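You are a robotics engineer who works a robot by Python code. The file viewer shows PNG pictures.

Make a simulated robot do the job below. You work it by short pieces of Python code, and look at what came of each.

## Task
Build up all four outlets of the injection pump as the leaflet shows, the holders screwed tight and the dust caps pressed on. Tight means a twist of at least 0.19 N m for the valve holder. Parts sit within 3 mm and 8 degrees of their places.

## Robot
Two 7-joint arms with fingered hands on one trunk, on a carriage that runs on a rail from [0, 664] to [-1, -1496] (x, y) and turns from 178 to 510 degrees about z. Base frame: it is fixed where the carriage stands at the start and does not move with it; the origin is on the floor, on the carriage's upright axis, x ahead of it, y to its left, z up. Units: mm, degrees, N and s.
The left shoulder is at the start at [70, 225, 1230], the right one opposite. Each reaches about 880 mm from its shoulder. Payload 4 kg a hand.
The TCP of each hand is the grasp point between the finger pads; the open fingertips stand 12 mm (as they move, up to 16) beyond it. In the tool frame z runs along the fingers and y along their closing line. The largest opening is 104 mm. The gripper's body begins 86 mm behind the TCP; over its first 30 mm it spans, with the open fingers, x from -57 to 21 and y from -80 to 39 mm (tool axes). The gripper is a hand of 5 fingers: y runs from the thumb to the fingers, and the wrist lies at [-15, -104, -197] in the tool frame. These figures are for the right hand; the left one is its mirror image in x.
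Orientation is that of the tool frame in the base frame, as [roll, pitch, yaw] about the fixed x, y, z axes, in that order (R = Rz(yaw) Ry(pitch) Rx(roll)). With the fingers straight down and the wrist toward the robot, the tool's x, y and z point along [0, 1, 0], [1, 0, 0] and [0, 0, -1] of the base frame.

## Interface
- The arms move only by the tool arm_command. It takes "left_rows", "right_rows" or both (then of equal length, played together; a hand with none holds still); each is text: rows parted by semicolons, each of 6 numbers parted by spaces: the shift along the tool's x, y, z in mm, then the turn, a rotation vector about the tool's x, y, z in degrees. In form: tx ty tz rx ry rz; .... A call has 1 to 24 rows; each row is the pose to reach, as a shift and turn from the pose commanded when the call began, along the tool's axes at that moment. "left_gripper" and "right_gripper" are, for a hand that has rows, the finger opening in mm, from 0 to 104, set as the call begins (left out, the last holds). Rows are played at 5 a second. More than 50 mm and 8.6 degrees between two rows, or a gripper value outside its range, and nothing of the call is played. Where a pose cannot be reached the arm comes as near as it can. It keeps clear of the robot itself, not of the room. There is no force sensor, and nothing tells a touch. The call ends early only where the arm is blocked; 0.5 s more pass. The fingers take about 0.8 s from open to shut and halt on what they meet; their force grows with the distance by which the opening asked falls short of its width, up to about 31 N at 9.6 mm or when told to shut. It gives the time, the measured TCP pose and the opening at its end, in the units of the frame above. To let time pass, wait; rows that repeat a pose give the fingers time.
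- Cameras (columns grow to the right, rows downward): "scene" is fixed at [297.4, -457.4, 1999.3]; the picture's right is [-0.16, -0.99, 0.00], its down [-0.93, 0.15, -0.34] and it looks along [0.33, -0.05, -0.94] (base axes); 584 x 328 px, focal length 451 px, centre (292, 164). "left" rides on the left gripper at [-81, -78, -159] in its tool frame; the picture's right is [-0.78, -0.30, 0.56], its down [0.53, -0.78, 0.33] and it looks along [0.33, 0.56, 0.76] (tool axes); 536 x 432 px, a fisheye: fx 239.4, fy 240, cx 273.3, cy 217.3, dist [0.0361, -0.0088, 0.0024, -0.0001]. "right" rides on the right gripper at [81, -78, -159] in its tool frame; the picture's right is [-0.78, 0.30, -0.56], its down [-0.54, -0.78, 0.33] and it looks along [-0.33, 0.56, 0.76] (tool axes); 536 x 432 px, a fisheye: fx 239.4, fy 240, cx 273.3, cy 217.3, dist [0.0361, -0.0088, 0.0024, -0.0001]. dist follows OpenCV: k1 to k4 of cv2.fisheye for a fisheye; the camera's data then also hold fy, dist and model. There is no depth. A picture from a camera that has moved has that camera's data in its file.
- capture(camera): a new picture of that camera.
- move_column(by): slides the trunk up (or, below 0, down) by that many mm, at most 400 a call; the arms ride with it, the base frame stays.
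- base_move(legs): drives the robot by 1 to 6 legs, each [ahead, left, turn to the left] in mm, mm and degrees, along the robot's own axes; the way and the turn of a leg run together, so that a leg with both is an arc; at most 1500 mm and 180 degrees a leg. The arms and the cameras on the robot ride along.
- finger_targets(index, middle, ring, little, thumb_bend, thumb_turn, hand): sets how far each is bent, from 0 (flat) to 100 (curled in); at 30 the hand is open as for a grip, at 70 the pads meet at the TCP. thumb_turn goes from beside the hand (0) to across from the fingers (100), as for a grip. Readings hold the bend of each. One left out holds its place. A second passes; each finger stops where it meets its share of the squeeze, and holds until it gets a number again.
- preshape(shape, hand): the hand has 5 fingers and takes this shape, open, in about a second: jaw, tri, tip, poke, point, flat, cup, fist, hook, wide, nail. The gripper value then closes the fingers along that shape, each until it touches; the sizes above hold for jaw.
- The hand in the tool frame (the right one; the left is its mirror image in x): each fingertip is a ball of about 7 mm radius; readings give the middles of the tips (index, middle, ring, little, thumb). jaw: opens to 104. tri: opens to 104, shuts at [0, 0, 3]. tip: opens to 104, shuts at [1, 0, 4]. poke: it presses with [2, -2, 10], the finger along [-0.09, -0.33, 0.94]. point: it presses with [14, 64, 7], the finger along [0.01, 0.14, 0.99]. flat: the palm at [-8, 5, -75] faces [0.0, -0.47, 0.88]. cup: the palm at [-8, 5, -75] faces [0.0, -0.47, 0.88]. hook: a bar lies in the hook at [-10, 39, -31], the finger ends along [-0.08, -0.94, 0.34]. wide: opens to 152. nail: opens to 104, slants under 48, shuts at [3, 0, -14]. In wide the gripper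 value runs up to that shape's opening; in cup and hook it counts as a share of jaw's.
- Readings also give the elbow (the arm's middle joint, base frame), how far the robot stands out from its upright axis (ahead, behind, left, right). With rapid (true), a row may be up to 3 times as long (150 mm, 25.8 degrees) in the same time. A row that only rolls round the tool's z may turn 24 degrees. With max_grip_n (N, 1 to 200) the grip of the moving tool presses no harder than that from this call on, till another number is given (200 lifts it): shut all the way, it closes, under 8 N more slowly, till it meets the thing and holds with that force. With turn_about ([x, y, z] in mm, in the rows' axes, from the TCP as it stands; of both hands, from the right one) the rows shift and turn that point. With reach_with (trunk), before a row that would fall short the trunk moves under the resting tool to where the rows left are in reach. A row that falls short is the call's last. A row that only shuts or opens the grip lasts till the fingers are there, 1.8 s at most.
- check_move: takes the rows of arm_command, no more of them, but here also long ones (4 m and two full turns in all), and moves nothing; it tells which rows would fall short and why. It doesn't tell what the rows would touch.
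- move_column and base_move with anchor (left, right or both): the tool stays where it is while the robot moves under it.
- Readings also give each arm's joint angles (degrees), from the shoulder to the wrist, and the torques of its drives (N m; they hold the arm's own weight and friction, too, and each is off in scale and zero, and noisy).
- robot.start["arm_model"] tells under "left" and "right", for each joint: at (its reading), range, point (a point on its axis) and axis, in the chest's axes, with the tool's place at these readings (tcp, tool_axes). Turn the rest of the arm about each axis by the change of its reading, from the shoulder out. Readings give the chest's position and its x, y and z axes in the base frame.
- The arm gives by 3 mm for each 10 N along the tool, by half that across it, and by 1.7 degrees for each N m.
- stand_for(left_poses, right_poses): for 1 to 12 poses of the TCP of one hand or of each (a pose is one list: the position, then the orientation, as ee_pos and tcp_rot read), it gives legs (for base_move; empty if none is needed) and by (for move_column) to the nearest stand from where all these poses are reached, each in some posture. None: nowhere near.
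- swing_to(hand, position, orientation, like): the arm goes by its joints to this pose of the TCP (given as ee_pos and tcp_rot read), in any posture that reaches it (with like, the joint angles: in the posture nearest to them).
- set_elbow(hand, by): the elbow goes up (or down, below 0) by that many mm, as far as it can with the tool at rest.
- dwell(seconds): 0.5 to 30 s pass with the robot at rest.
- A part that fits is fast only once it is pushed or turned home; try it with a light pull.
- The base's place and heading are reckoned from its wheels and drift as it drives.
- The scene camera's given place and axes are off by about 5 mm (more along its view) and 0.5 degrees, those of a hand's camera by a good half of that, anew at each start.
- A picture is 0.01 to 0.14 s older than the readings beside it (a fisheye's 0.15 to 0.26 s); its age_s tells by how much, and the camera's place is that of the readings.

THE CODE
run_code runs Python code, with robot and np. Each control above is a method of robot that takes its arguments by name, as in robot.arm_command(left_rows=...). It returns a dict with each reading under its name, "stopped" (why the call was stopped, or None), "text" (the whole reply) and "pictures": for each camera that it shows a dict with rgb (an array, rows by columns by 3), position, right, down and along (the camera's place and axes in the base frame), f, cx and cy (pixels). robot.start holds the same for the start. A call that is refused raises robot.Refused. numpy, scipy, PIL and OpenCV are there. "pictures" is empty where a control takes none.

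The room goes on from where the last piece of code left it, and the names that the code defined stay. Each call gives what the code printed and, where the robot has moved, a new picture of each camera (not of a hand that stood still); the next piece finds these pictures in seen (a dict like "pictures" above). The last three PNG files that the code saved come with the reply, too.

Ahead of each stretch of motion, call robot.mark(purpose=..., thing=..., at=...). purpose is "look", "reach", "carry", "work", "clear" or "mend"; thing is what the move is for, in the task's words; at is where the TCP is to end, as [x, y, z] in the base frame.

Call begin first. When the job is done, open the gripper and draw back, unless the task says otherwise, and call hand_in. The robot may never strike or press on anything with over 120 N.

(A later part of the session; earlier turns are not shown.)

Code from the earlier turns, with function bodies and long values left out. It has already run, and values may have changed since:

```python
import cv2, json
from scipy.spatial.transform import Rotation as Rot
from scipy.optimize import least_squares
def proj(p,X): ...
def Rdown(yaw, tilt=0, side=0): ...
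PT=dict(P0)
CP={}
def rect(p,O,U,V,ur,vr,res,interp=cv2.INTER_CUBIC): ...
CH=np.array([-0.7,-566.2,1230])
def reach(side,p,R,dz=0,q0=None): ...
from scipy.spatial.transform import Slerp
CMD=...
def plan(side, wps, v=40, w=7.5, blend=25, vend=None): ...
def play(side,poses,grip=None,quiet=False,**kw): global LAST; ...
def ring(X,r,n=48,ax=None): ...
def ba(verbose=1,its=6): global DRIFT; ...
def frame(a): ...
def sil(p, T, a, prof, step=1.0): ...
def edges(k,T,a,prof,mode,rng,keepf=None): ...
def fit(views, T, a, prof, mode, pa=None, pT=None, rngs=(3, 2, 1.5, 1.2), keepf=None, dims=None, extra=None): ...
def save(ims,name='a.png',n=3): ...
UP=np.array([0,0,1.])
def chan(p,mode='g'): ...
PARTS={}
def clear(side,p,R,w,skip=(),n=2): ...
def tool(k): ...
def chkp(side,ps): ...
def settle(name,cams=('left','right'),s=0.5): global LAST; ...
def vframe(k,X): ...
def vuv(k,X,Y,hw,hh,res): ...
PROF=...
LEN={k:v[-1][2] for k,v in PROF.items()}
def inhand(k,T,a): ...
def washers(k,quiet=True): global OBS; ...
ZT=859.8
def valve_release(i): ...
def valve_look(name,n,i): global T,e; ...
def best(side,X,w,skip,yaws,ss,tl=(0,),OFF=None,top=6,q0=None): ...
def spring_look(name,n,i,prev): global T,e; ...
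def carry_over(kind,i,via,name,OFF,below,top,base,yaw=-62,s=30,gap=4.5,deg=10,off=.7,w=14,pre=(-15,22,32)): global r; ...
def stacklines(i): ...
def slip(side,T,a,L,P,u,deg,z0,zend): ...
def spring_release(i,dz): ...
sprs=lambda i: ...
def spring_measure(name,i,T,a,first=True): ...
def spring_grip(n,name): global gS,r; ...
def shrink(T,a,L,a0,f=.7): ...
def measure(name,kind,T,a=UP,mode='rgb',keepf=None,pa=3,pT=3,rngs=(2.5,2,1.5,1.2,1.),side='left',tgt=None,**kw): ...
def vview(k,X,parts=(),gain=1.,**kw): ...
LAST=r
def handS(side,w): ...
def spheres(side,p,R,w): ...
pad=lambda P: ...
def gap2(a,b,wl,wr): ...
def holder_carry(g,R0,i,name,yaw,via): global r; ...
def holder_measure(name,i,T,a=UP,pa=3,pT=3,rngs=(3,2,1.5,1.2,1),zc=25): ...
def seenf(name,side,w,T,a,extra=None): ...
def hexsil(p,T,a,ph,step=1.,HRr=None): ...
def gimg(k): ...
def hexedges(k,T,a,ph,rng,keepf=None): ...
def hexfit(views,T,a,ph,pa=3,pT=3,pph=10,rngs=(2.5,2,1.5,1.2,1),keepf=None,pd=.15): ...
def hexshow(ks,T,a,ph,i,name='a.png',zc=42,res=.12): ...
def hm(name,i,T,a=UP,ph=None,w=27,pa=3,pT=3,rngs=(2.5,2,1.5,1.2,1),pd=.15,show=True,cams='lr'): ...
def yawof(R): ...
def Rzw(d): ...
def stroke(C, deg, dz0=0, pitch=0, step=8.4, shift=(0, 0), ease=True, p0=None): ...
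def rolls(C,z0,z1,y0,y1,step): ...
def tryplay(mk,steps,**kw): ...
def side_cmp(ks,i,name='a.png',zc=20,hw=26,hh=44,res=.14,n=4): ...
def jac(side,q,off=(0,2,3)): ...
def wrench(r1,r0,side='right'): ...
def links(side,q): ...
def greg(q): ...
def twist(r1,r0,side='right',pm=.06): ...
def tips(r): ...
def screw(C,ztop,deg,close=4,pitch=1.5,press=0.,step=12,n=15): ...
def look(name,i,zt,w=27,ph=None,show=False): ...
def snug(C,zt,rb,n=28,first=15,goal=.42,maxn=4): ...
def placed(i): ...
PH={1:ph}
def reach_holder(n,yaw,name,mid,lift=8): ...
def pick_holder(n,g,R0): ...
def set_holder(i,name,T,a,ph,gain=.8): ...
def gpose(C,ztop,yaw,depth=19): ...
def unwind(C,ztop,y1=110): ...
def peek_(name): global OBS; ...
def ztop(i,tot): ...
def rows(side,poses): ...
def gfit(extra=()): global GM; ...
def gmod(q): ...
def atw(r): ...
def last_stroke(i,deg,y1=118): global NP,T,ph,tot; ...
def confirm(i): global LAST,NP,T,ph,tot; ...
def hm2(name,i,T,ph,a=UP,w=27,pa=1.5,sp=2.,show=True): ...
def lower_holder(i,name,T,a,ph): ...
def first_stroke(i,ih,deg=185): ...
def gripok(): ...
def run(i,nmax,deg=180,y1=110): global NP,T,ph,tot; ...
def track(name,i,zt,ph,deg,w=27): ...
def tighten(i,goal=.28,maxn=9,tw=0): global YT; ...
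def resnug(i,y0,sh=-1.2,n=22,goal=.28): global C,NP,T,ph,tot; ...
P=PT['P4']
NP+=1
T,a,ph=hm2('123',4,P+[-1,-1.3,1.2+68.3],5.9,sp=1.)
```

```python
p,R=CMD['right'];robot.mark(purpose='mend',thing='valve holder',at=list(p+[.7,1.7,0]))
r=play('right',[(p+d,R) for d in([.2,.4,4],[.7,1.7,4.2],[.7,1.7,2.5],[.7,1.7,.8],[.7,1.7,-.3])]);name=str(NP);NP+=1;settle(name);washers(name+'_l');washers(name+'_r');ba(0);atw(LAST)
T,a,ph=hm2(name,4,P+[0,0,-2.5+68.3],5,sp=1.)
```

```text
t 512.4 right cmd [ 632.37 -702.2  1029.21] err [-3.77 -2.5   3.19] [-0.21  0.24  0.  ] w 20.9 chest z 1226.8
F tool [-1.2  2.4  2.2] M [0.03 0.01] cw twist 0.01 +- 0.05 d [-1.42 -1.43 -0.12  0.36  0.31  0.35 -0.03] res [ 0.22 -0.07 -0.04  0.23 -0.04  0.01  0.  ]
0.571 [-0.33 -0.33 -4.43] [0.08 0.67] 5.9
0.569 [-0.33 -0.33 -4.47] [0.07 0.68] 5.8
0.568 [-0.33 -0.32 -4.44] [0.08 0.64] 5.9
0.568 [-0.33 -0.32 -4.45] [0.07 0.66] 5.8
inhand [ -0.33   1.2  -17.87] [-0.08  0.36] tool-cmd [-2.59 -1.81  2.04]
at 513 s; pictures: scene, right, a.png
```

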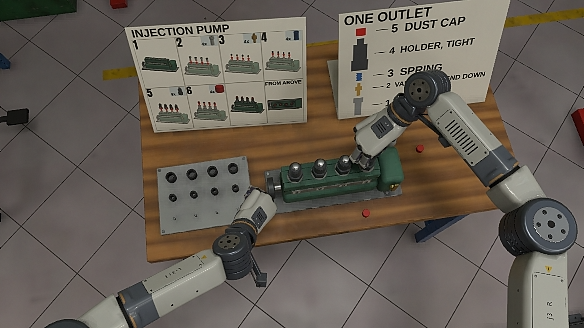

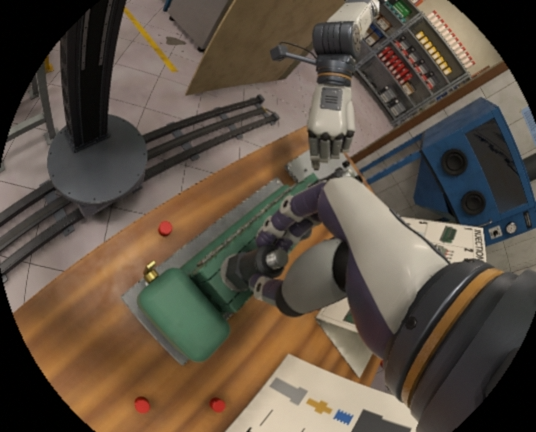

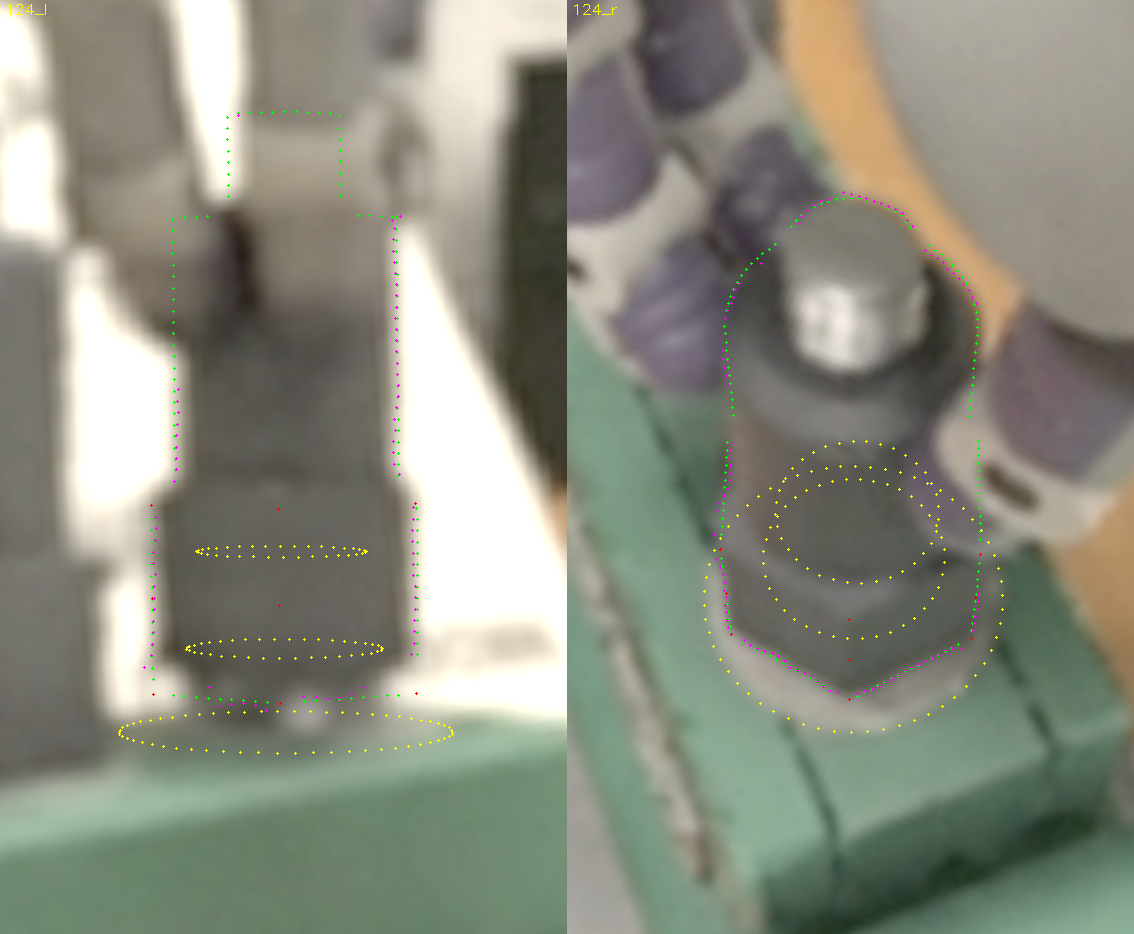

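```python
k0=str(NP-1)+'_l';ph0=ph;C=first_stroke(4,(-.2,1.1),188);T,ph,lag=track(str(NP),4,ztop(4,188),ph,188);NP+=1;tot=188-lag
if abs(lag)<14:run(4,3,190,116)
side_cmp([k0,str(NP-1)+'_l'],4,'b.png',zc=8,hw=24,hh=22,res=.11,n=3)
```

```text
170 (11.2, 'h3', 8)
every row is in reach
t 516.6 right cmd [ 631.14 -700.53 1028.43] err [-1.94 -1.17  3.17] [-0.36 -0.19 -0.2 ] w 21.1 chest z 1225.6
[[8.2, 16.9, 3.2], [-9.1, 18.3, 3.2], [0.9, -16.9, 2.9]]
125 score 0.45 ph 4.7 lag 6.9 bottom -3.84 inhand [  0.12   1.96 -18.66] err [-1.94 -1.17  3.17] j7 -0.01
t 524.7 right cmd [ 630.88 -700.49 1029.7 ] err [-1.18 -2.51  1.5 ] [-0.22  0.04 -0.1 ] w 21.8 chest z 1226.6
[[8.9, 16.7, 2.5], [-8.9, 16.1, 3.7], [1.0, -17.6, 2.5]] [18.48, -2.17, 7.25, -0.99, -0.24, -0.07, 0.04]
126 score 0.36 ph 51.1 lag -3.6 bottom -4.50 inhand [ -2.94   0.98 -19.43] err [-1.18 -2.51  1.5 ] j7 0.04
total 375
t 533.5 right cmd [ 630.88 -700.49 1028.9 ] err [-0.68 -3.01  0.7 ] [-0.01 -0.32 -0.1 ] w 20.6 chest z 1231.8
[[10.1, 16.1, 3.7], [-8.2, 17.2, 3.8], [0.1, -18.8, 2.7]] [18.62, -2.55, 7.15, -0.85, -0.03, -0.16, 0.04]
127 score 0.34 ph 47.4 lag 6.3 bottom -4.91 inhand [ -0.39   4.27 -20.02] err [-0.68 -3.01  0.7 ] j7 0.04
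total 558
t 542.8 right cmd [ 630.88 -700.49 1028.14] err [-1.98 -2.81  1.26] [-0.19 -0.06 -0.  ] w 20.9 chest z 1230.0
[[9.4, 15.8, 3.8], [-9.2, 17.0, 3.9], [-0.1, -18.3, 3.3]] [18.35, -2.01, 7.2, -1.17, -0.28, -0.02, 0.07]
128 score 0.46 ph 27.9 lag -9.5 bottom -7.75 inhand [ -0.85   1.4  -16.3 ] err [-1.98 -2.81  1.26] j7 0.07
total 758
at 543 s; pictures: scene, right, b.png
```

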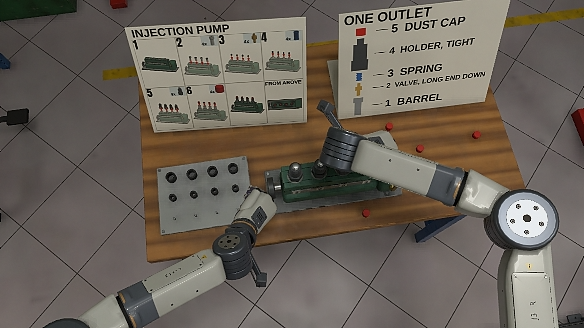

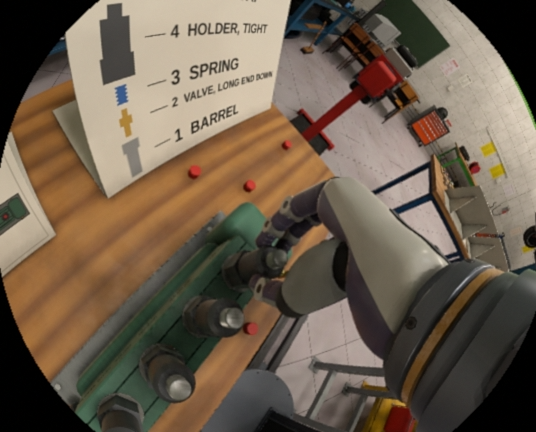

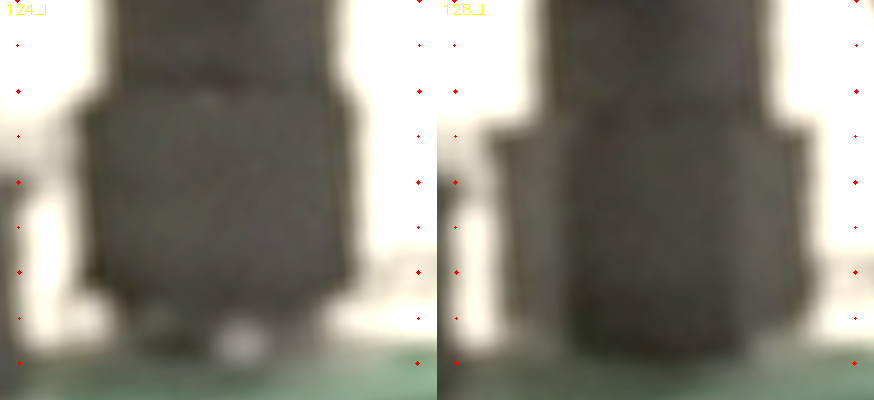

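```python
ph=38.;tot=748
run(4,3,190,116)
side_cmp([k0]+[str(NP-j)+'_l' for j in(2,1)],4,'b.png',zc=8,hw=24,hh=22,res=.11,n=3)
```

```text
t 552.2 right cmd [ 630.88 -700.49 1027.35] err [-2.28 -3.51 -0.15] [-0.08 -0.44 -0.2 ] w 20.2 chest z 1234.2
[[9.0, 15.7, 3.4], [-9.6, 16.3, 4.1], [-0.4, -19.1, 1.9]] [18.31, -2.54, 6.96, -0.41, -0.08, 0.05, 0.09]
129 score 0.44 ph 25.0 lag -3.0 bottom -8.10 inhand [ -0.74   0.83 -17.74] err [-2.28 -3.51 -0.15] j7 0.09
total 941
t 561.5 right cmd [ 630.88 -700.49 1026.54] err [-1.18 -3.71 -0.44] [-0.04 -0.22  0.2 ] w 20.2 chest z 1238.4
[[9.2, 15.9, 3.7], [-9.1, 15.9, 4.0], [0.8, -19.0, 1.8]] [17.96, -2.22, 6.73, -0.99, -0.09, -0.09, 0.01]
130 score 0.41 ph 19.1 lag 4.1 bottom -7.98 inhand [ -0.72   0.1  -18.79] err [-1.18 -3.71 -0.44] j7 0.01
total 1127
t 570.5 right cmd [ 630.88 -700.49 1025.77] err [-2.68 -3.41  0.23] [-0.04 -0.22 -0.1 ] w 21.1 chest z 1241.0
[[8.7, 17.6, 4.0], [-9.5, 15.7, 4.1], [0.5, -19.5, 1.8]] [18.31, -2.21, 6.96, -1.04, -0.47, 0.29, 0.17]
131 score 0.59 ph 9.5 lag 0.4 bottom -8.68 inhand [  1.09  -0.15 -19.54] err [-2.68 -3.41  0.23] j7 0.17
total 1316
at 570 s; pictures: scene, right, b.png
```

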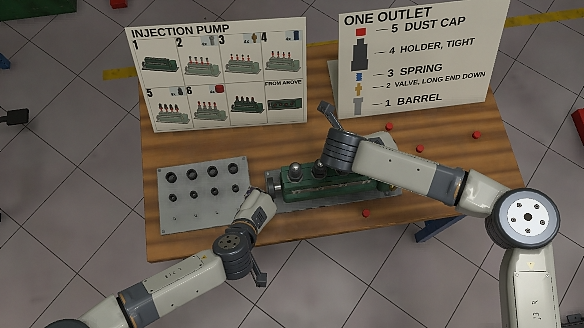

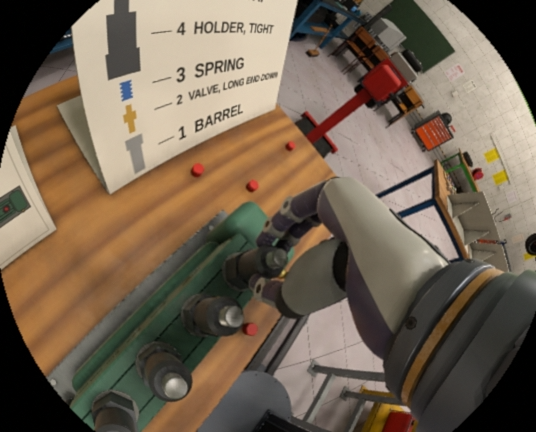

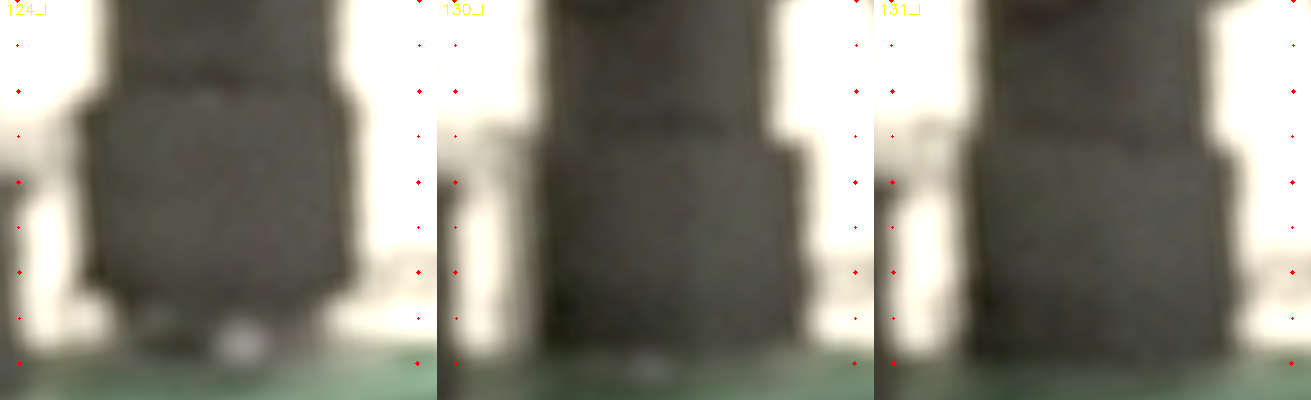

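```python
C=P+[1.3,.1,0]
tw=last_stroke(4,100,116)
if tw<.28 and gripok():
    out=tighten(4,tw=tw);d=YT-yawof(CMD['right'][1]);T,ph,lag=track(str(NP),4,PT['P4'][2]+59.2,ph,d-8);NP+=1;tot+=d-8-lag;print('total',tot)
```

```text
t 577.2 right cmd [ 630.04 -703.36 1025.36] err [-1.64  0.66  0.34] [-0.06  0.19  0.3 ] w 21.1 chest z 1230.0
[[8.9, 17.7, 4.9], [-8.3, 17.7, 3.2], [0.6, -16.1, 3.1]] [19.34, 0.51, 8.92, -2.72, -1.39, 0.19, 0.02]
F tool [-4.   1.6 -3.4] M [-0.01 -0.01] cw twist 0.06 +- 0.05 d [ 2.86  1.9   0.77 -1.98 -0.95 -0.26 -0.05] res [-0.41  0.18  0.23 -0.12  0.03 -0.   -0.  ]
132 score 0.54 ph 33.1 lag 3.6 bottom -9.06 inhand [ -0.18   1.45 -19.25] err [-1.64  0.66  0.34] j7 0.02
total 1413
6 [[8.9, 17.3, 3.4], [-8.9, 18.3, 4.4], [-1.7, -17.1, 3.2]] [-2.5   1.55  0.08] F tool [-3.7  1.6 -2.8] M [-0.02 -0.01] cw twist 0.13 +- 0.05 d [ 2.06  1.93  0.46 -1.87 -0.84 -0.57  0.01] res [-0.08  0.26  0.05 -0.08  0.02  0.02 -0.  ]
-1 [[8.5, 17.3, 3.5], [-7.8, 19.2, 4.4], [-2.7, -17.2, 3.3]] [-2.29  1.7   0.08] F tool [-4.   1.7 -2.4] M [-0.01 -0.  ] cw twist 0.19 +- 0.05 d [ 2.14  2.12 -0.06 -1.97 -0.78 -0.77  0.05] res [-0.42  0.34  0.23 -0.02  0.    0.   -0.  ]
-5 [[8.5, 17.3, 3.5], [-7.8, 19.2, 4.4], [-2.7, -17.2, 3.3]] [-2.    1.41  0.18] F tool [-4.7  1.9 -3. ] M [-0.03 -0.03] cw twist 0.24 +- 0.05 d [ 2.35  2.56 -0.1  -1.9  -0.94 -1.01  0.07] res [-0.3   0.34  0.25 -0.28  0.06  0.02 -0.01]
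-10 [[8.5, 17.3, 3.5], [-7.8, 19.2, 4.4], [-2.4, -17.1, 2.4]] [-0.91  0.92 -0.22] F tool [-3.5  1.9 -3.5] M [0.   0.02] cw twist 0.24 +- 0.05 d [ 2.37  2.13  0.5  -2.11 -0.71 -0.78  0.12] res [-0.18  0.23  0.02  0.26 -0.05 -0.    0.01]
-15 [[8.7, 16.8, 4.0], [-7.8, 19.2, 4.4], [-2.4, -17.1, 2.4]] [-0.93  0.82 -0.32] F tool [-3.   1.9 -3.3] M [-0.02 -0.03] cw twist 0.30 +- 0.05 d [ 2.67  2.    0.03 -1.46 -0.78 -0.78  0.19] res [-0.55  0.2   0.39 -0.3   0.04 -0.01 -0.01]
133 score 0.53 ph 12.2 lag 1.6 bottom -8.43 inhand [ -1.38   1.57 -18.68] err [-0.93  0.82 -0.32] j7 0.26
total 1433.7887964150598
at 580 s; pictures: scene, right
```

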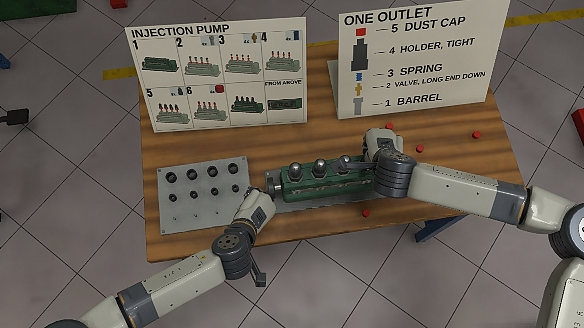

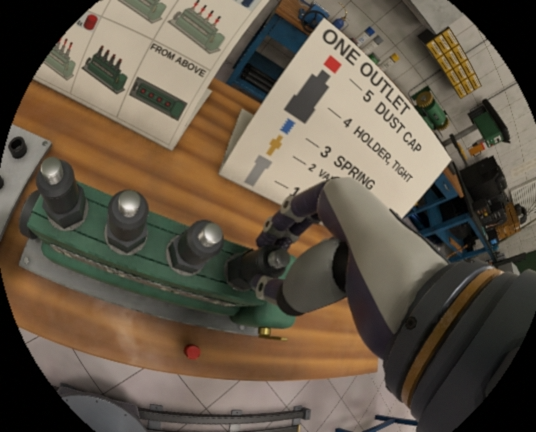

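```python
zt=P[2]+59.2;r=play('right',[gpose(C,zt,yawof(CMD['right'][1])-3.5)],quiet=True);print(tips(r));atw(r)
T,p2,lag=track(str(NP),4,zt,ph,3);NP+=1;tot+=3-lag;ph=p2;print(tot);PH[4]=ph;placed(4)
print(PROF.keys(),LEN,{k:PT.get(k) for k in('K1','K2','K3','K4')}); print(PROF.get('cap'))
```

```text
[[8.7, 16.8, 4.0], [-7.8, 19.2, 4.4], [-2.4, -17.1, 2.4]]
F tool [-2.9  1.9 -1.9] M [-0.02  0.01] cw twist 0.32 +- 0.05 d [ 1.43  1.62 -0.18 -1.69 -0.54 -0.86  0.18] res [-0.13  0.52  0.06  0.11 -0.01  0.02  0.  ]
134 score 0.54 ph 9.1 lag -0.1 bottom -8.74 inhand [ -0.48   1.35 -19.02] err [-1.05  0.65 -0.34] j7 0.25
1436.858829373835
dict_keys(['barrel', 'valve', 'spring', 'cap', 'holder', 'vtop']) {'barrel': 43.7, 'valve': 29.5, 'spring': 20, 'cap': 14.8, 'holder': 68.3, 'vtop': 16.7} {'K1': array([ 763.76, -815.74,  873.14]), 'K2': array([ 686.45, -882.44,  873.13]), 'K3': array([  701.55, -1045.9 ,   873.15]), 'K4': array([ 534.78, -700.4 ,  873.15])}
[(9.4, 0, 14.8)]
at 581 s; pictures: scene, right
```

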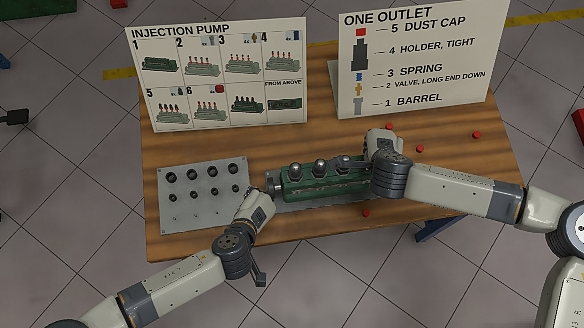

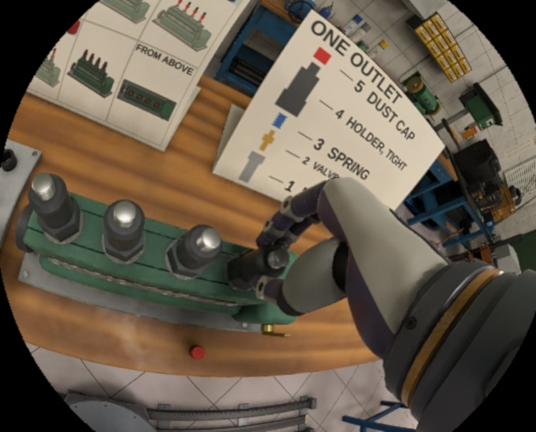

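```python
KT={};ims=[]
cand=[k for k in CP if k.endswith('_r') and k.split('_')[0].isdigit() and int(k.split('_')[0])>=89]
for n in('K1','K2','K3','K4'):
    X=np.array([*PT[n][:2],ZT+14.5]);vs=[]
    for k in cand:
        uv=proj(CP[k],X[None])[0];d=np.linalg.norm(X-CP[k]['position'])
        if not(12<uv[0]<524 and 12<uv[1]<420 and np.hypot(*(uv-[273,217]))<250 and d<460):continue
        c=CP[k]['rgb'][int(uv[1])-3:int(uv[1])+4,int(uv[0])-3:int(uv[0])+4].reshape(-1,3).astype(float)
        if np.mean((c[:,0]>1.9*c[:,1]))>.9:vs.append((d,k))
    vs=[k for d,k in sorted(vs)];vs=vs[:3]+vs[3::max(1,len(vs)//8)]
    T,a=fit(vs,X,UP,PROF['cap'],'red',pa=.01,pT=3,dims=True);KT[n]=T;print(n,T,fit.dr,fit.sd[:3],vs)
    ims+=[vview(k,T-[0,0,7],[(T,a,PROF['cap'])],hw=20,hh=20,res=.13,gain=1.2,E=fit.E) for k in vs[:4]]
save(ims,'a.png',4)
for n in KT:
    for y in(-30,0,20,40,60,80):
        R=Rdown(y);g=np.array([*KT[n][:2],ZT+12.7])-R@[0,1.5,0];print(n,y,clear('right',g,R,32,(n,'table'),2),np.round(reach('right',g,R,dz=LAST['chest position'][2]-CH[2])[1],1))
```

```text
K1 [ 764.2  -815.46  874.85] [-0.6] [0.09 0.08 0.15] ['106_r', '90_r', '124_r', '123_r', '130_r', '126_r', '127_r', '116_r', '111_r', '120_r']
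K2 [ 687.25 -882.8   875.65] [-0.5] [0.08 0.08 0.19] ['124_r', '123_r', '122_r', '120_r', '121_r', '130_r', '129_r', '132_r', '128_r', '127_r']
K3 [  701.55 -1045.9    874.3 ] [0.] [3. 3. 3.] []
K4 [ 534.39 -699.91  874.23] [-0.15] [0.06 0.06 0.16] ['106_r', '90_r', '132_r', '93_r', '134_r', '108_r', '122_r', '130_r', '125_r', '120_r', '103_r']
K1 -30 [(10.2, 'gov', 35), (11.2, 'card2', 0)] 0.0
K1 0 [(12.4, 'card2', 13), (15.8, 'gov', 23)] 0.0
K1 20 [(10.8, 'card2', 13), (32.1, 'gov', 23)] 0.0
K1 40 [(11.8, 'card2', 13), (38.6, 'gov', 42)] 0.1
K1 60 [(15.4, 'card2', 13), (56.9, 'gov', 42)] 18.1
K1 80 [(15.4, 'card2', 18), (62.6, 'plate', 0)] 42.1
K2 -30 [(37.0, 'gov', 42), (38.0, 'h4', 42)] 0.0
K2 0 [(38.0, 'gov', 42), (57.6, 'lever', 42)] 0.0
K2 20 [(50.8, 'gov', 42), (58.5, 'plate', 0)] 0.0
K2 40 [(51.9, 'plate', 1), (60.7, 'gov', 20)] 0.0
K2 60 [(48.3, 'plate', 1), (55.7, 'gov', 6)] 0.0
K2 80 [(48.1, 'plate', 2), (53.3, 'gov', 6)] 3.9
K3 -30 [(67.2, 'card2', 2), (130.9, 'K2', 11)] 0.0
K3 0 [(67.9, 'card2', 14), (143.9, 'K2', 0)] 0.0
K3 20 [(66.5, 'card2', 14), (135.3, 'K2', 2)] 0.0
K3 40 [(68.3, 'card2', 14), (127.8, 'K2', 2)] 8.6
K3 60 [(69.1, 'card2', 19), (123.0, 'K2', 2)] 32.8
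K3 80 [(65.8, 'card2', 18), (121.8, 'K2', 2)] 55.5
K4 -30 [(7.1, 'plate', 0), (18.4, 'lower', 5)] 0.0
K4 0 [(8.5, 'plate', 0), (10.0, 'lever', 30)] 0.0
K4 20 [(2.5, 'gov', 30), (6.7, 'plate', 13)] 0.0
K4 40 [(3.8, 'gov', 30), (4.3, 'lower', 19)] 0.0
K4 60 [(-0.7, 'lower', 19), (5.0, 'upper', 30)] 0.0
K4 80 [(-0.7, 'lower', 19), (0.0, 'gov', 32)] 0.0
at 581 s; pictures: a.png
```

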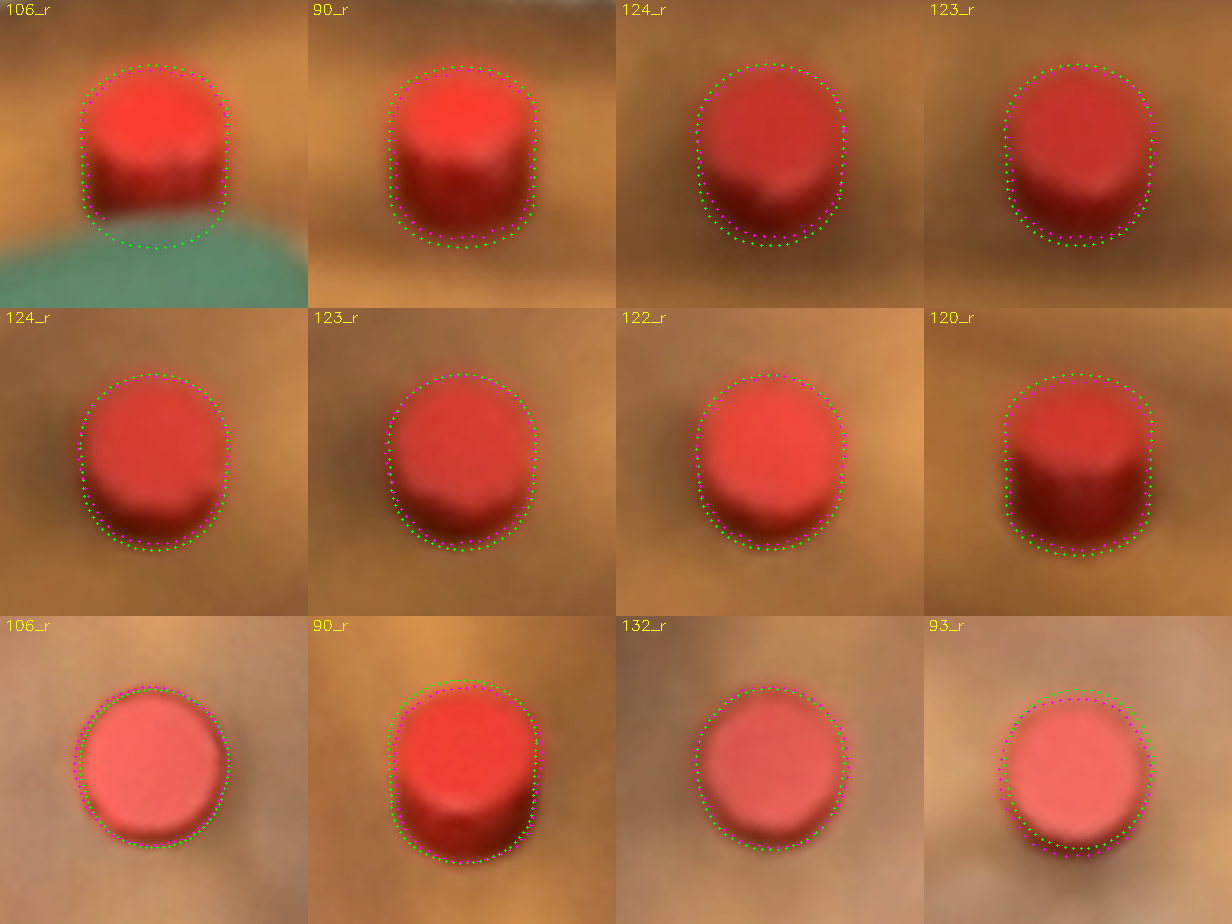

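```python
PROF['cap']=[(9.2,0,14.6)];LEN['cap']=14.6;OFFC=np.array([0,1.5,0])
for n in KT:KT[n][2]=ZT+14.6;PARTS[n]=(*KT[n][:2],9.5,ZT+14.6)
def reach_cap(n,R,name,mid,lift=48,w=32,w0=32,pre=26):
    g=np.array([*KT[n][:2],ZT+9.1])-R@(OFFC+[0,0,3.7]);p,R0=CMD['right'];sl=Slerp([0,1],Rot.from_matrix([R0,R]))
    wp=[(p+[0,0,lift],R0,16)]*(lift>0)+[(m,sl((j+1)/(len(mid)+.15)).as_matrix(),42) for j,m in enumerate(mid)]+[(g+[0,0,pre+26],R,36),(g+[0,0,pre],R,13)]
    PR=plan('right',wp,blend=28);print(len(PR),[clear('right',p,R,w0,(),1)[0][:2] for p,R in PR],round(min(gap2(CMD['left'],b,22,w0) for b in PR)),'at grasp',clear('right',g,R,w,(n,'table'),2))
    robot.mark(purpose='reach',thing='dust cap',at=list(g));assert chkp('right',PR) and min(clear('right',p,R,w0,(),1)[0][0] for p,R in PR[3:])>6
    r=play('right',PR,grip=w0);settle(name);washers(name+'_r');ba(0);k=name+'_r'
    T2,a2=fit([k],KT[n],UP,PROF['cap'],'red',pa=.01,pT=[3,3,.05],dims=True,rngs=(3,2,1.5,1.2,1));p,Rt=tool(k);e=(T2-KT[n])-(p-CMD['right'][0])
    print('seen-map',T2-KT[n],fit.dr,'tool-cmd',p-CMD['right'][0],'e',e,tips(LAST));save([vview(k,T2,[(T2,a2,PROF['cap'])],hw=45,hh=45,res=.15,gain=1.2,E=fit.E)])
    return g+e*[1,1,.7],R
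robot.mark(purpose='clear',thing='valve holder',at=list(CMD['right'][0]+[0,0,45]))
r=play('right',[CMD['right']],grip=40,quiet=True);print(tips(r));assert r['right_fingertips'][4][1]<-24
g,R0=reach_cap('K2',Rdown(35),str(NP),[[680,-865,1030]],w0=40,w=40);NP+=1
```

```text
[[8.9, 27.2, 4.6], [-8.5, 27.0, 4.2], [0.6, -28.5, 2.1]]
15 [(5.5, 'h4'), (11.7, 'h4'), (16.8, 'v4'), (19.4, 'v4'), (34.2, 'h4'), (56.4, 'h4'), (65.2, 'gov'), (63.1, 'gov'), (66.8, 'gov'), (63.3, 'gov'), (61.5, 'gov'), (52.3, 'K2'), (36.3, 'K2'), (24.9, 'K2'), (19.7, 'K2')] 180 at grasp [(51.9, 'plate', 1), (55.5, 'K1', 2)]
every row is in reach
t 586.3 right cmd [ 686.03 -883.66  898.6 ] err [-1.13 -1.44  1.1 ] [-0.29  0.41 -0.  ] w 39.2 chest z 1240.4
seen-map [ 0.54 -0.08 -0.  ] [-0.1] tool-cmd [-0.84 -1.64  1.28] e [ 1.37  1.56 -1.28] [[8.9, 27.2, 4.6], [-8.5, 27.0, 4.2], [0.6, -28.5, 2.1]]
at 587 s; pictures: scene, right, a.png
```

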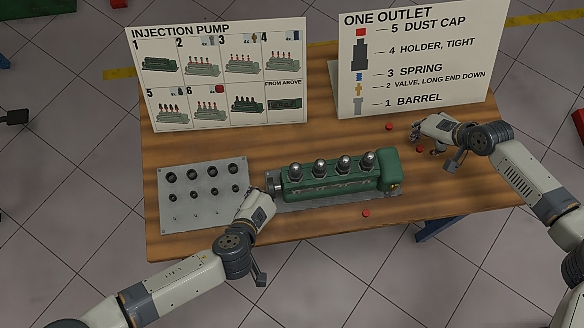

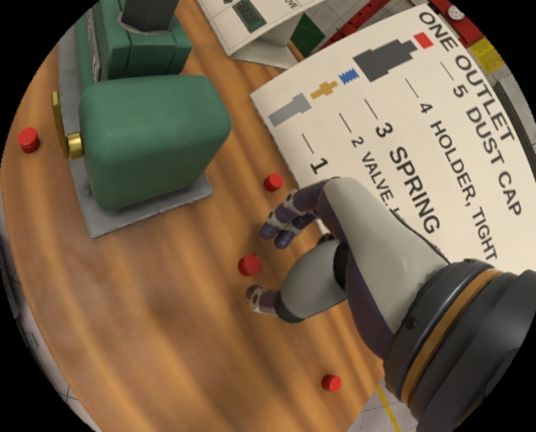

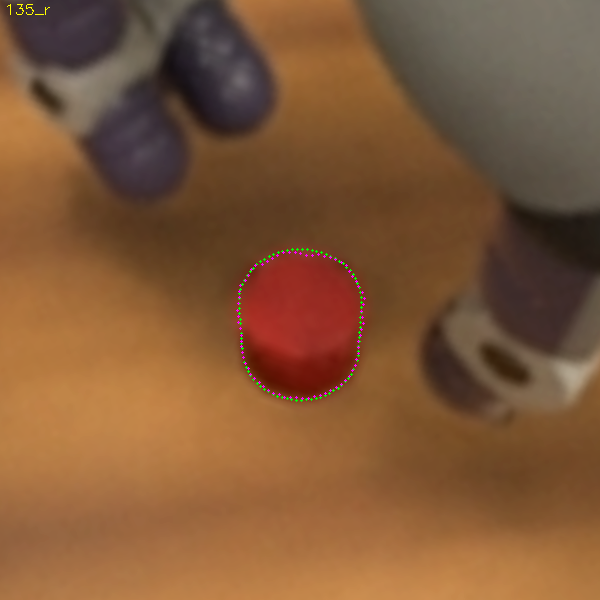

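```python
def pick_cap(n,g,R0):
    robot.mark(purpose='reach',thing='dust cap',at=list(g))
    play('right',plan('right',[(g+[0,0,14],R0,9),(g,R0,7)],blend=4),grip=30);r=play('right',[(g,R0)]*3,grip=0,max_grip_n=13);print(tips(r));atw(r)
    assert 23<r['right_fingertips'][0][1]-r['right_fingertips'][4][1]<34
    PARTS.pop(n,None)
def NT(i):return PT['P%d'%i]+[0,0,59.2]
def cap_carry(g,R0,i,name,dyaw,via):
    global r
    RI=Rzw(dyaw)@R0;hov=NT(i)+[1.2,1.2,4+9.1-1]-RI@(OFFC+[0,0,3.7])
    PR=plan('right',via+[(hov+[0,0,14],RI,30),(hov,RI,8)],blend=25)
    print(len(PR),[clear('right',p,R,19,('table',),1)[0][:2] for p,R in PR],round(min(gap2(CMD['left'],b,22,19) for b in PR)))
    robot.mark(purpose='carry',thing='dust cap',at=list(hov-[0,0,16]))
    assert min(clear('right',p,R,19,('table',),1)[0][0] for p,R in PR[3:-2])>9 and chkp('right',PR)
    r=play('right',PR);print(tips(r));settle(name);washers(name+'_l');washers(name+'_r');ba(0)
    p,R=tool(name+'_r');return p+R@(OFFC+[0,0,3.7])+[0,0,5.5]
def capm(name,i,T,a=UP,w=19,pa=3,show=True,nip=True):
    ks=[name+'_l',name+'_r'];kf=seenf(name,'right',w,T,a);res=[]
    T,a=fit(ks,T,a,PROF['cap'],'red',pa=pa,pT=3,dims=True,keepf=kf,rngs=(3,2,1.5,1.2,1));E=fit.E;sd=fit.sd;dr=fit.dr;N=NT(i);ih=inhand(ks[1],T,a)
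    print('tilt',a[:2]*57.3,'bottom-N',T-14.6*a-N,'top-N',T-N,'sd',sd[:5],'dr',dr,'inhand',ih[0],ih[1][:2]*57.3,'tool-cmd',tool(ks[1])[0]-CMD['right'][0])
    if show:save([vview(k,N+[0,0,0],[(T,a,PROF['cap'])],hw=28,hh=40,res=.1,gain=1.5,E=E,lines=[ring(N,6.4,30),ring(N-[0,0,12.3],6.4,30),ring(N-[0,0,15],13.4,50),ring(N-[0,0,35],13.4,50)]) for k in ks])
    return T,a
pick_cap('K2',g,R0)
Tg=cap_carry(g,R0,1,str(NP),25,[(g+[0,0,35],R0,16),([700,-840,1040],Rzw(8)@R0,40),([670,-640,1085],Rzw(20)@R0,42)])
T,a=capm(str(NP),1,Tg);NP+=1
```

```text
t 588.1 right cmd [ 687.4  -882.1   871.71] err [-3.3  -1.7   0.69] [-0.29  0.41 -0.  ] w 30.9 chest z 1240.4
t 589.8 right cmd [ 687.4  -882.1   871.71] err [-3.2  -1.6   0.79] [-0.31  0.27 -0.  ] w 11.1 chest z 1240.4
[[9.2, 9.6, 4.2], [-8.5, 12.4, 3.9], [0.2, -13.6, 1.6]]
F tool [0.5 0.6 1.2] M [ 0.01 -0.01] cw twist 0.01 +- 0.05 d [-0.63 -0.37 -0.45  0.26  0.11 -0.03  0.02] res [-0.07 -0.18  0.13 -0.   -0.04 -0.02  0.  ]
18 [(56.1, 'plate'), (60.3, 'plate'), (61.9, 'gov'), (56.8, 'gov'), (50.7, 'gov'), (60.0, 'gov'), (68.8, 'gov'), (67.8, 'h4'), (47.9, 'h4'), (33.6, 'v4'), (42.2, 'v3'), (33.3, 'v3'), (32.0, 'v2'), (23.1, 'v2'), (20.3, 'v1'), (17.8, 'v1'), (11.4, 'v1'), (8.2, 'v1')] 65
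every row is in reach
t 593.8 right cmd [ 630.11 -529.41 1060.22] err [-2.51 -0.39  1.28] [-0.14 -0.04 -0.  ] w 10.5 chest z 1239.4
[[9.2, 9.6, 4.2], [-8.5, 12.4, 3.9], [0.2, -13.6, 1.6]]
tilt [-1.55  2.18] bottom-N [-0.32 -1.58  4.79] top-N [-0.72 -1.02 19.37] sd [0.17 0.18 0.14 1.1  1.12] dr [-0.46] inhand [-1.19 -0.32 -3.49] [2.39 0.91] tool-cmd [-2.05 -0.06  0.09]
at 594 s; pictures: scene, right, a.png
```

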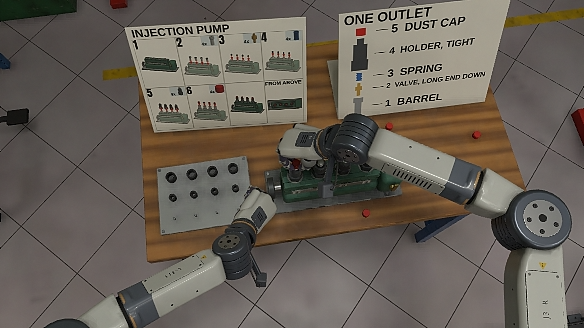

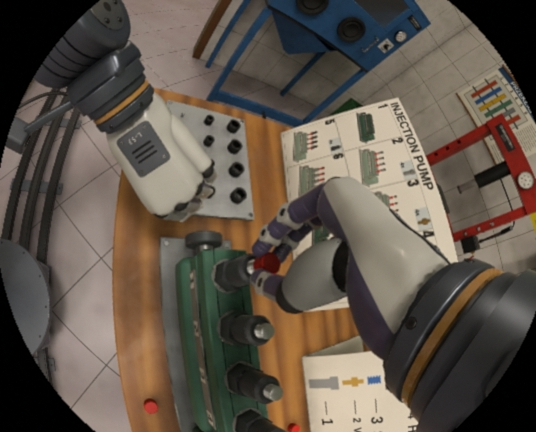

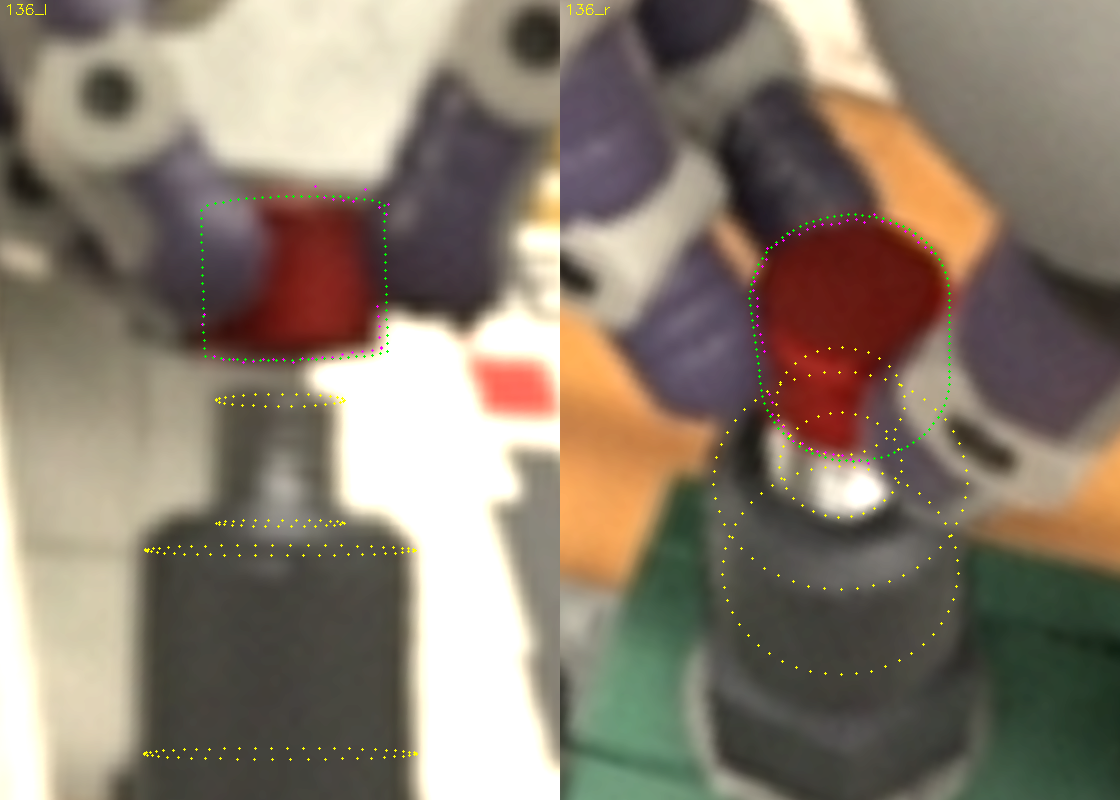

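```python
def redview(name,i,T=None,a=UP,z=4):
    ims=[];N=NT(i)
    for k in[name+'_l',name+'_r']:
        X=N+[0,0,z];d,U,V=vframe(k,X);im=rect(CP[k],X,U,V,(-20,20),(-22,22),.08).astype(float)
        g_=np.clip((im/255)**.55*255*1.25,0,255).astype(np.uint8);rr=np.clip((im[...,0]-im[...,1])/(im[...,0]+im[...,1]+20)*420,0,255).astype(np.uint8)
        for m in(g_.copy(),np.dstack([rr]*3).copy()):
            for s in range(-15,16,5):cv2.line(m,(int((s+20)/.08),0),(int((s+20)/.08),14 if s else 550),(0,255,255),1)
            if T is not None:
                o,_=sil(CP[k],T,a,PROF['cap'],.8)
                for q in vuv(k,X,T+o[:,:3]@frame(a).T,20,22,.08):cv2.circle(m,(int(round(q[0])),int(round(q[1]))),1,(0,255,0),-1)
            ims.append(m)
    save(ims,'b.png',2)
redview('136',1)
```

```text
at 594 s; pictures: b.png
```

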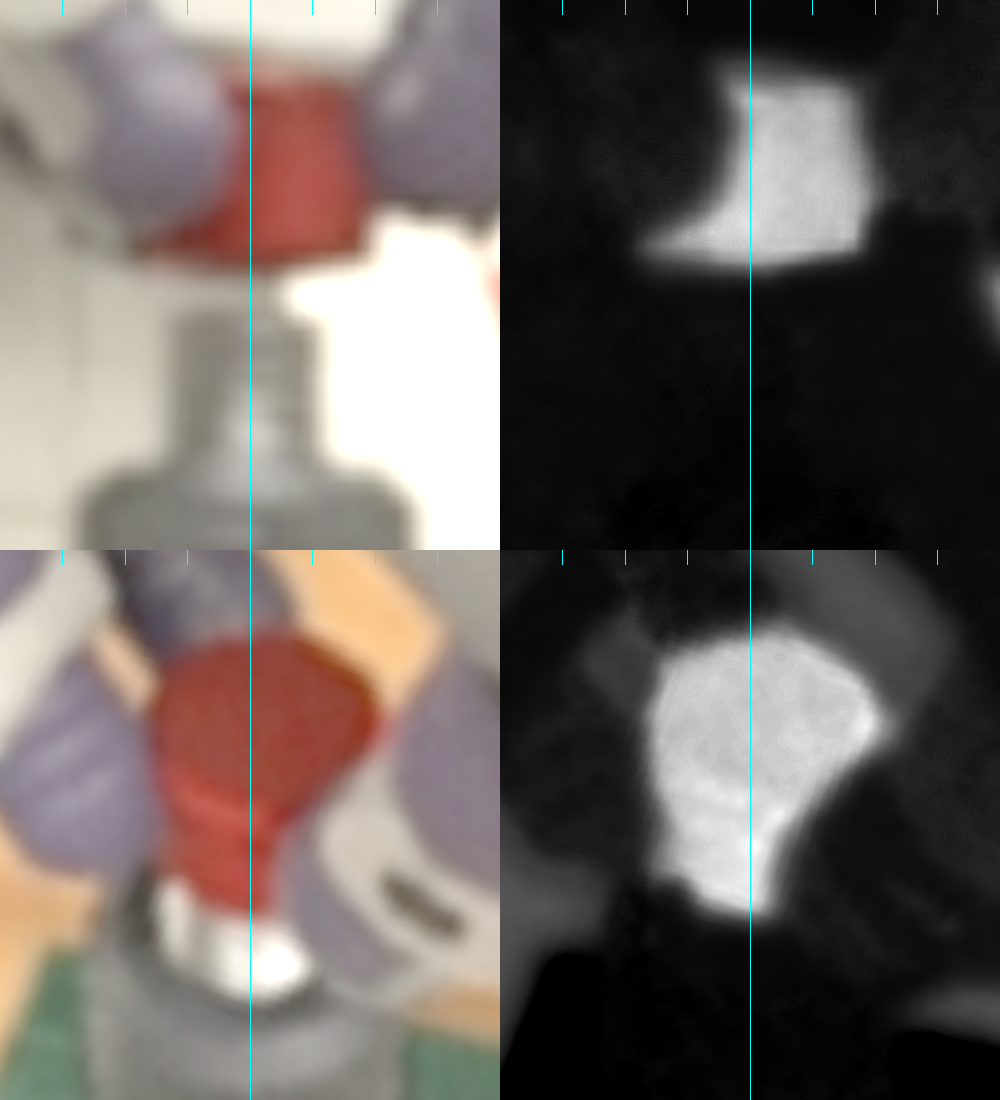

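```python
_chan2=chan
def chan(p,mode='g'):
    if mode=='redn':
        im=p['rgb'].astype(float);return 300*(im[...,0]-im[...,1])/(im[...,0]+im[...,1]+20)
    return _chan2(p,mode)
def tipmask(name,T,a,r_=7.3):
    p,R=tool(name+'_r');tp=np.array(tips(LAST));S_=[]
    for j,t in enumerate(tp):
        s=1 if j<2 else -1
        S_+=[(*t,r_),(*(t+[0,2.5*s,-7]),r_+.5),(*(t+[0,5*s,-15]),r_+1.5),(*(t+[0,9*s,-27]),r_+3)]
    S_=np.array(S_);C0=p+S_[:,:3]@R.T
    def f(k,o,uv):
        X=T+o[:,:3]@frame(a).T;C=C0-CP[k]['position'];D=X-CP[k]['position'];dd=np.linalg.norm(D,axis=1);dc=np.linalg.norm(C,axis=1)
        ang=np.arccos(np.clip((D/dd[:,None])@(C/dc[:,None]).T,-1,1))-np.arcsin(np.clip((S_[:,3]+.6)/dc,0,1))
        return ~((ang<0)&(dc[None]<dd[:,None]+1)).any(1)
    return f
def nipple(name,i,Tc=None):
    ks=[name+'_l',name+'_r'];N=NT(i)+[0,0,.4];m=tipmask(name,N,UP)
    def kf(k,o,uv):
        ok=m(k,o,uv)
        if Tc is not None:
            h=sil(CP[k],Tc,UP,[(10.2,-1,15.6)])[1][0][1].astype(np.float32);ok&=np.array([cv2.pointPolygonTest(h,(float(q[0]),float(q[1])),False)<0 for q in uv])
        return ok
    T,a,ph=hexfit(ks,N,UP,PH[i],.05,1.5,4,(2,1.5,1.2,1),kf);print('nipple-map',T-NT(i),'ph %.1f (was %.1f)'%(ph,PH[i]),'score %.2f'%hexfit.score);return T
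def capm(name,i,T,a=UP,pa=1.5,show=True):
    ks=[name+'_l',name+'_r']
    for j in range(2):
        T,a=fit(ks,T,a if j==0 else UP,PROF['cap'],'redn',pa=pa,pT=3,dims=True,keepf=tipmask(name,T,a),rngs=(2.5,2,1.5,1.2,1) if j==0 else (1.5,1.2,1))
    E=fit.E;N=nipple(name,i,T);ih=inhand(ks[1],T,a)
    print('tilt',a[:2]*57.3,'bottom-N',T-14.6*a-N,'top-N',T-N,'sd',fit.sd[:5],'dr',fit.dr,'inhand',ih[0],ih[1][:2]*57.3,'tool-cmd',tool(ks[1])[0]-CMD['right'][0])
    if show:save([vview(k,N,[(T,a,PROF['cap'])],hw=26,hh=36,res=.1,gain=1.6,E=E,lines=[ring(N,6.4,30),ring(N-[0,0,12.3],6.4,30),ring(N-[0,0,15],13.4,50),ring(N-[0,0,35],13.4,50)]) for k in ks])
    return T,a,N
T,a,N=capm('136',1,T+[1,1,0])
```

```text
nipple-map [-0.21  0.53  0.45] ph 17.2 (was 14.1) score 0.57
tilt [-0.79  0.59] bottom-N [-0.7  -0.65  5.28] top-N [-0.9  -0.5  19.88] sd [0.21 0.37 0.14 1.17 1.1 ] dr [-0.76] inhand [-0.32  0.39 -4.45] [ 0.93 -0.08] tool-cmd [-2.05 -0.06  0.09]
at 594 s; pictures: a.png
```

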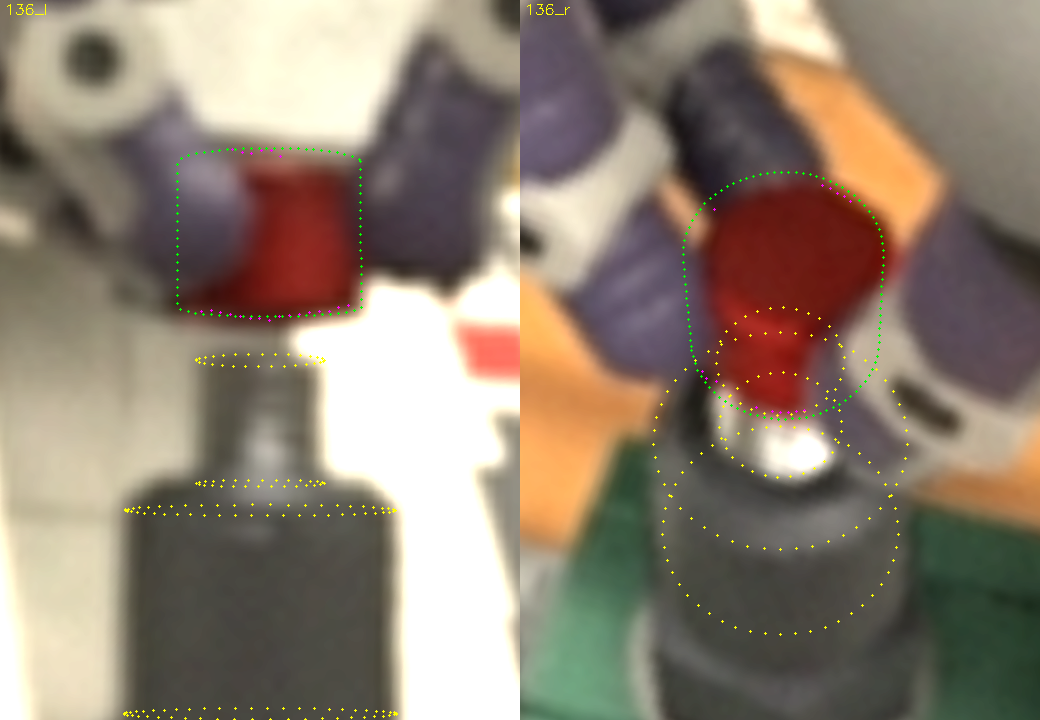

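```python
def capfit(ks,T,a=UP,pa=1.5,pT=3,pr=.25,rngs=(3,2.5,2,1.6,1.4)):
    T0=np.array(T,float);F0=frame(a);x=np.zeros(6);ax=lambda x:F0@Rot.from_rotvec(np.radians([x[3],x[4],0])).apply([0,0,1.])
    for rng in rngs:
        E={}
        for k in ks:
            o1,q1,w1=edges(k,T0+x[:3],ax(x),PROF['cap'],'red',rng);o2,q2,w2=edges(k,T0+x[:3],ax(x),PROF['cap'],'redn',rng)
            E[k]=(np.vstack([o1,o2]),np.vstack([q1,q2]),np.r_[w1,w2]*.7)
        def f(x):
            F=frame(ax(x));res=[]
            for k,(o,q,w) in E.items():
                L=o[:,:3].copy();L[:,:2]*=1+x[5]/9.2;e=((q-proj(CP[k],T0+x[:3]+L@F.T))*o[:,3:5]).sum(1)/.3
                res.append(w*.6*np.where(e>0,np.sqrt(8*np.log1p(e*e/8)),-np.sqrt(2*(1-np.exp(-e*e/2)))))
            return np.concatenate(res+[x[:3]/pT,x[3:5]/pa,x[5:]/pr])
        s=least_squares(f,x);x=s.x
    fit.E=E;fit.dr=x[5:];fit.sd=np.sqrt(np.diag(np.linalg.inv(s.jac.T@s.jac)));return T0+x[:3],ax(x)
def capm(name,i,T,a=UP,pa=1.5,show=True):
    ks=[name+'_l',name+'_r'];T,a=capfit(ks,T,a,pa);E=fit.E;N=nipple(name,i,T);ih=inhand(ks[1],T,a)
    print('tilt',a[:2]*57.3,'bottom-N',T-14.6*a-N,'top-N',T-N,'sd',fit.sd[:5],'dr',fit.dr,'inhand',ih[0],ih[1][:2]*57.3,'tool-cmd',tool(ks[1])[0]-CMD['right'][0])
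    if show:save([vview(k,N,[(T,a,PROF['cap'])],hw=26,hh=36,res=.1,gain=1.6,E=E,lines=[ring(N,6.4,30),ring(N-[0,0,12.3],6.4,30),ring(N-[0,0,15],13.4,50),ring(N-[0,0,35],13.4,50)]) for k in ks])
    return T,a,N
for d in([0,0,0],[1,-1,0],[-1,-1,0]):T1,a1,N=capm('136',1,T+d)
T,a=T1,a1
side_cmp(['89_l','105_l','136_l'],1,'b.png',zc=8,hw=24,hh=22,res=.11,n=3)
```

```text
nipple-map [-0.21  0.53  0.45] ph 17.2 (was 14.1) score 0.57
tilt [ 1.55 -0.81] bottom-N [ 0.12 -0.47  5.15] top-N [ 0.51 -0.68 19.75] sd [0.27 0.23 0.15 1.07 1.03] dr [0.29] inhand [-1.64  0.95 -4.32] [-1.79 -0.12] tool-cmd [-2.05 -0.06  0.09]
nipple-map [-0.21  0.53  0.45] ph 17.2 (was 14.1) score 0.57
tilt [ 1.78 -1.  ] bottom-N [ 0.05 -0.43  5.23] top-N [ 0.51 -0.69 19.82] sd [0.27 0.23 0.15 1.07 1.04] dr [0.29] inhand [-1.64  0.94 -4.39] [-2.08 -0.17] tool-cmd [-2.05 -0.06  0.09]
nipple-map [-0.21  0.53  0.45] ph 17.2 (was 14.1) score 0.57
tilt [ 1.64 -0.13] bottom-N [-2.06 -2.01  5.11] top-N [-1.64 -2.05 19.71] sd [0.28 0.2  0.14 1.15 1.07] dr [0.18] inhand [-0.46 -1.32 -4.27] [-1.53  0.51] tool-cmd [-2.05 -0.06  0.09]
at 594 s; pictures: a.png, b.png
```

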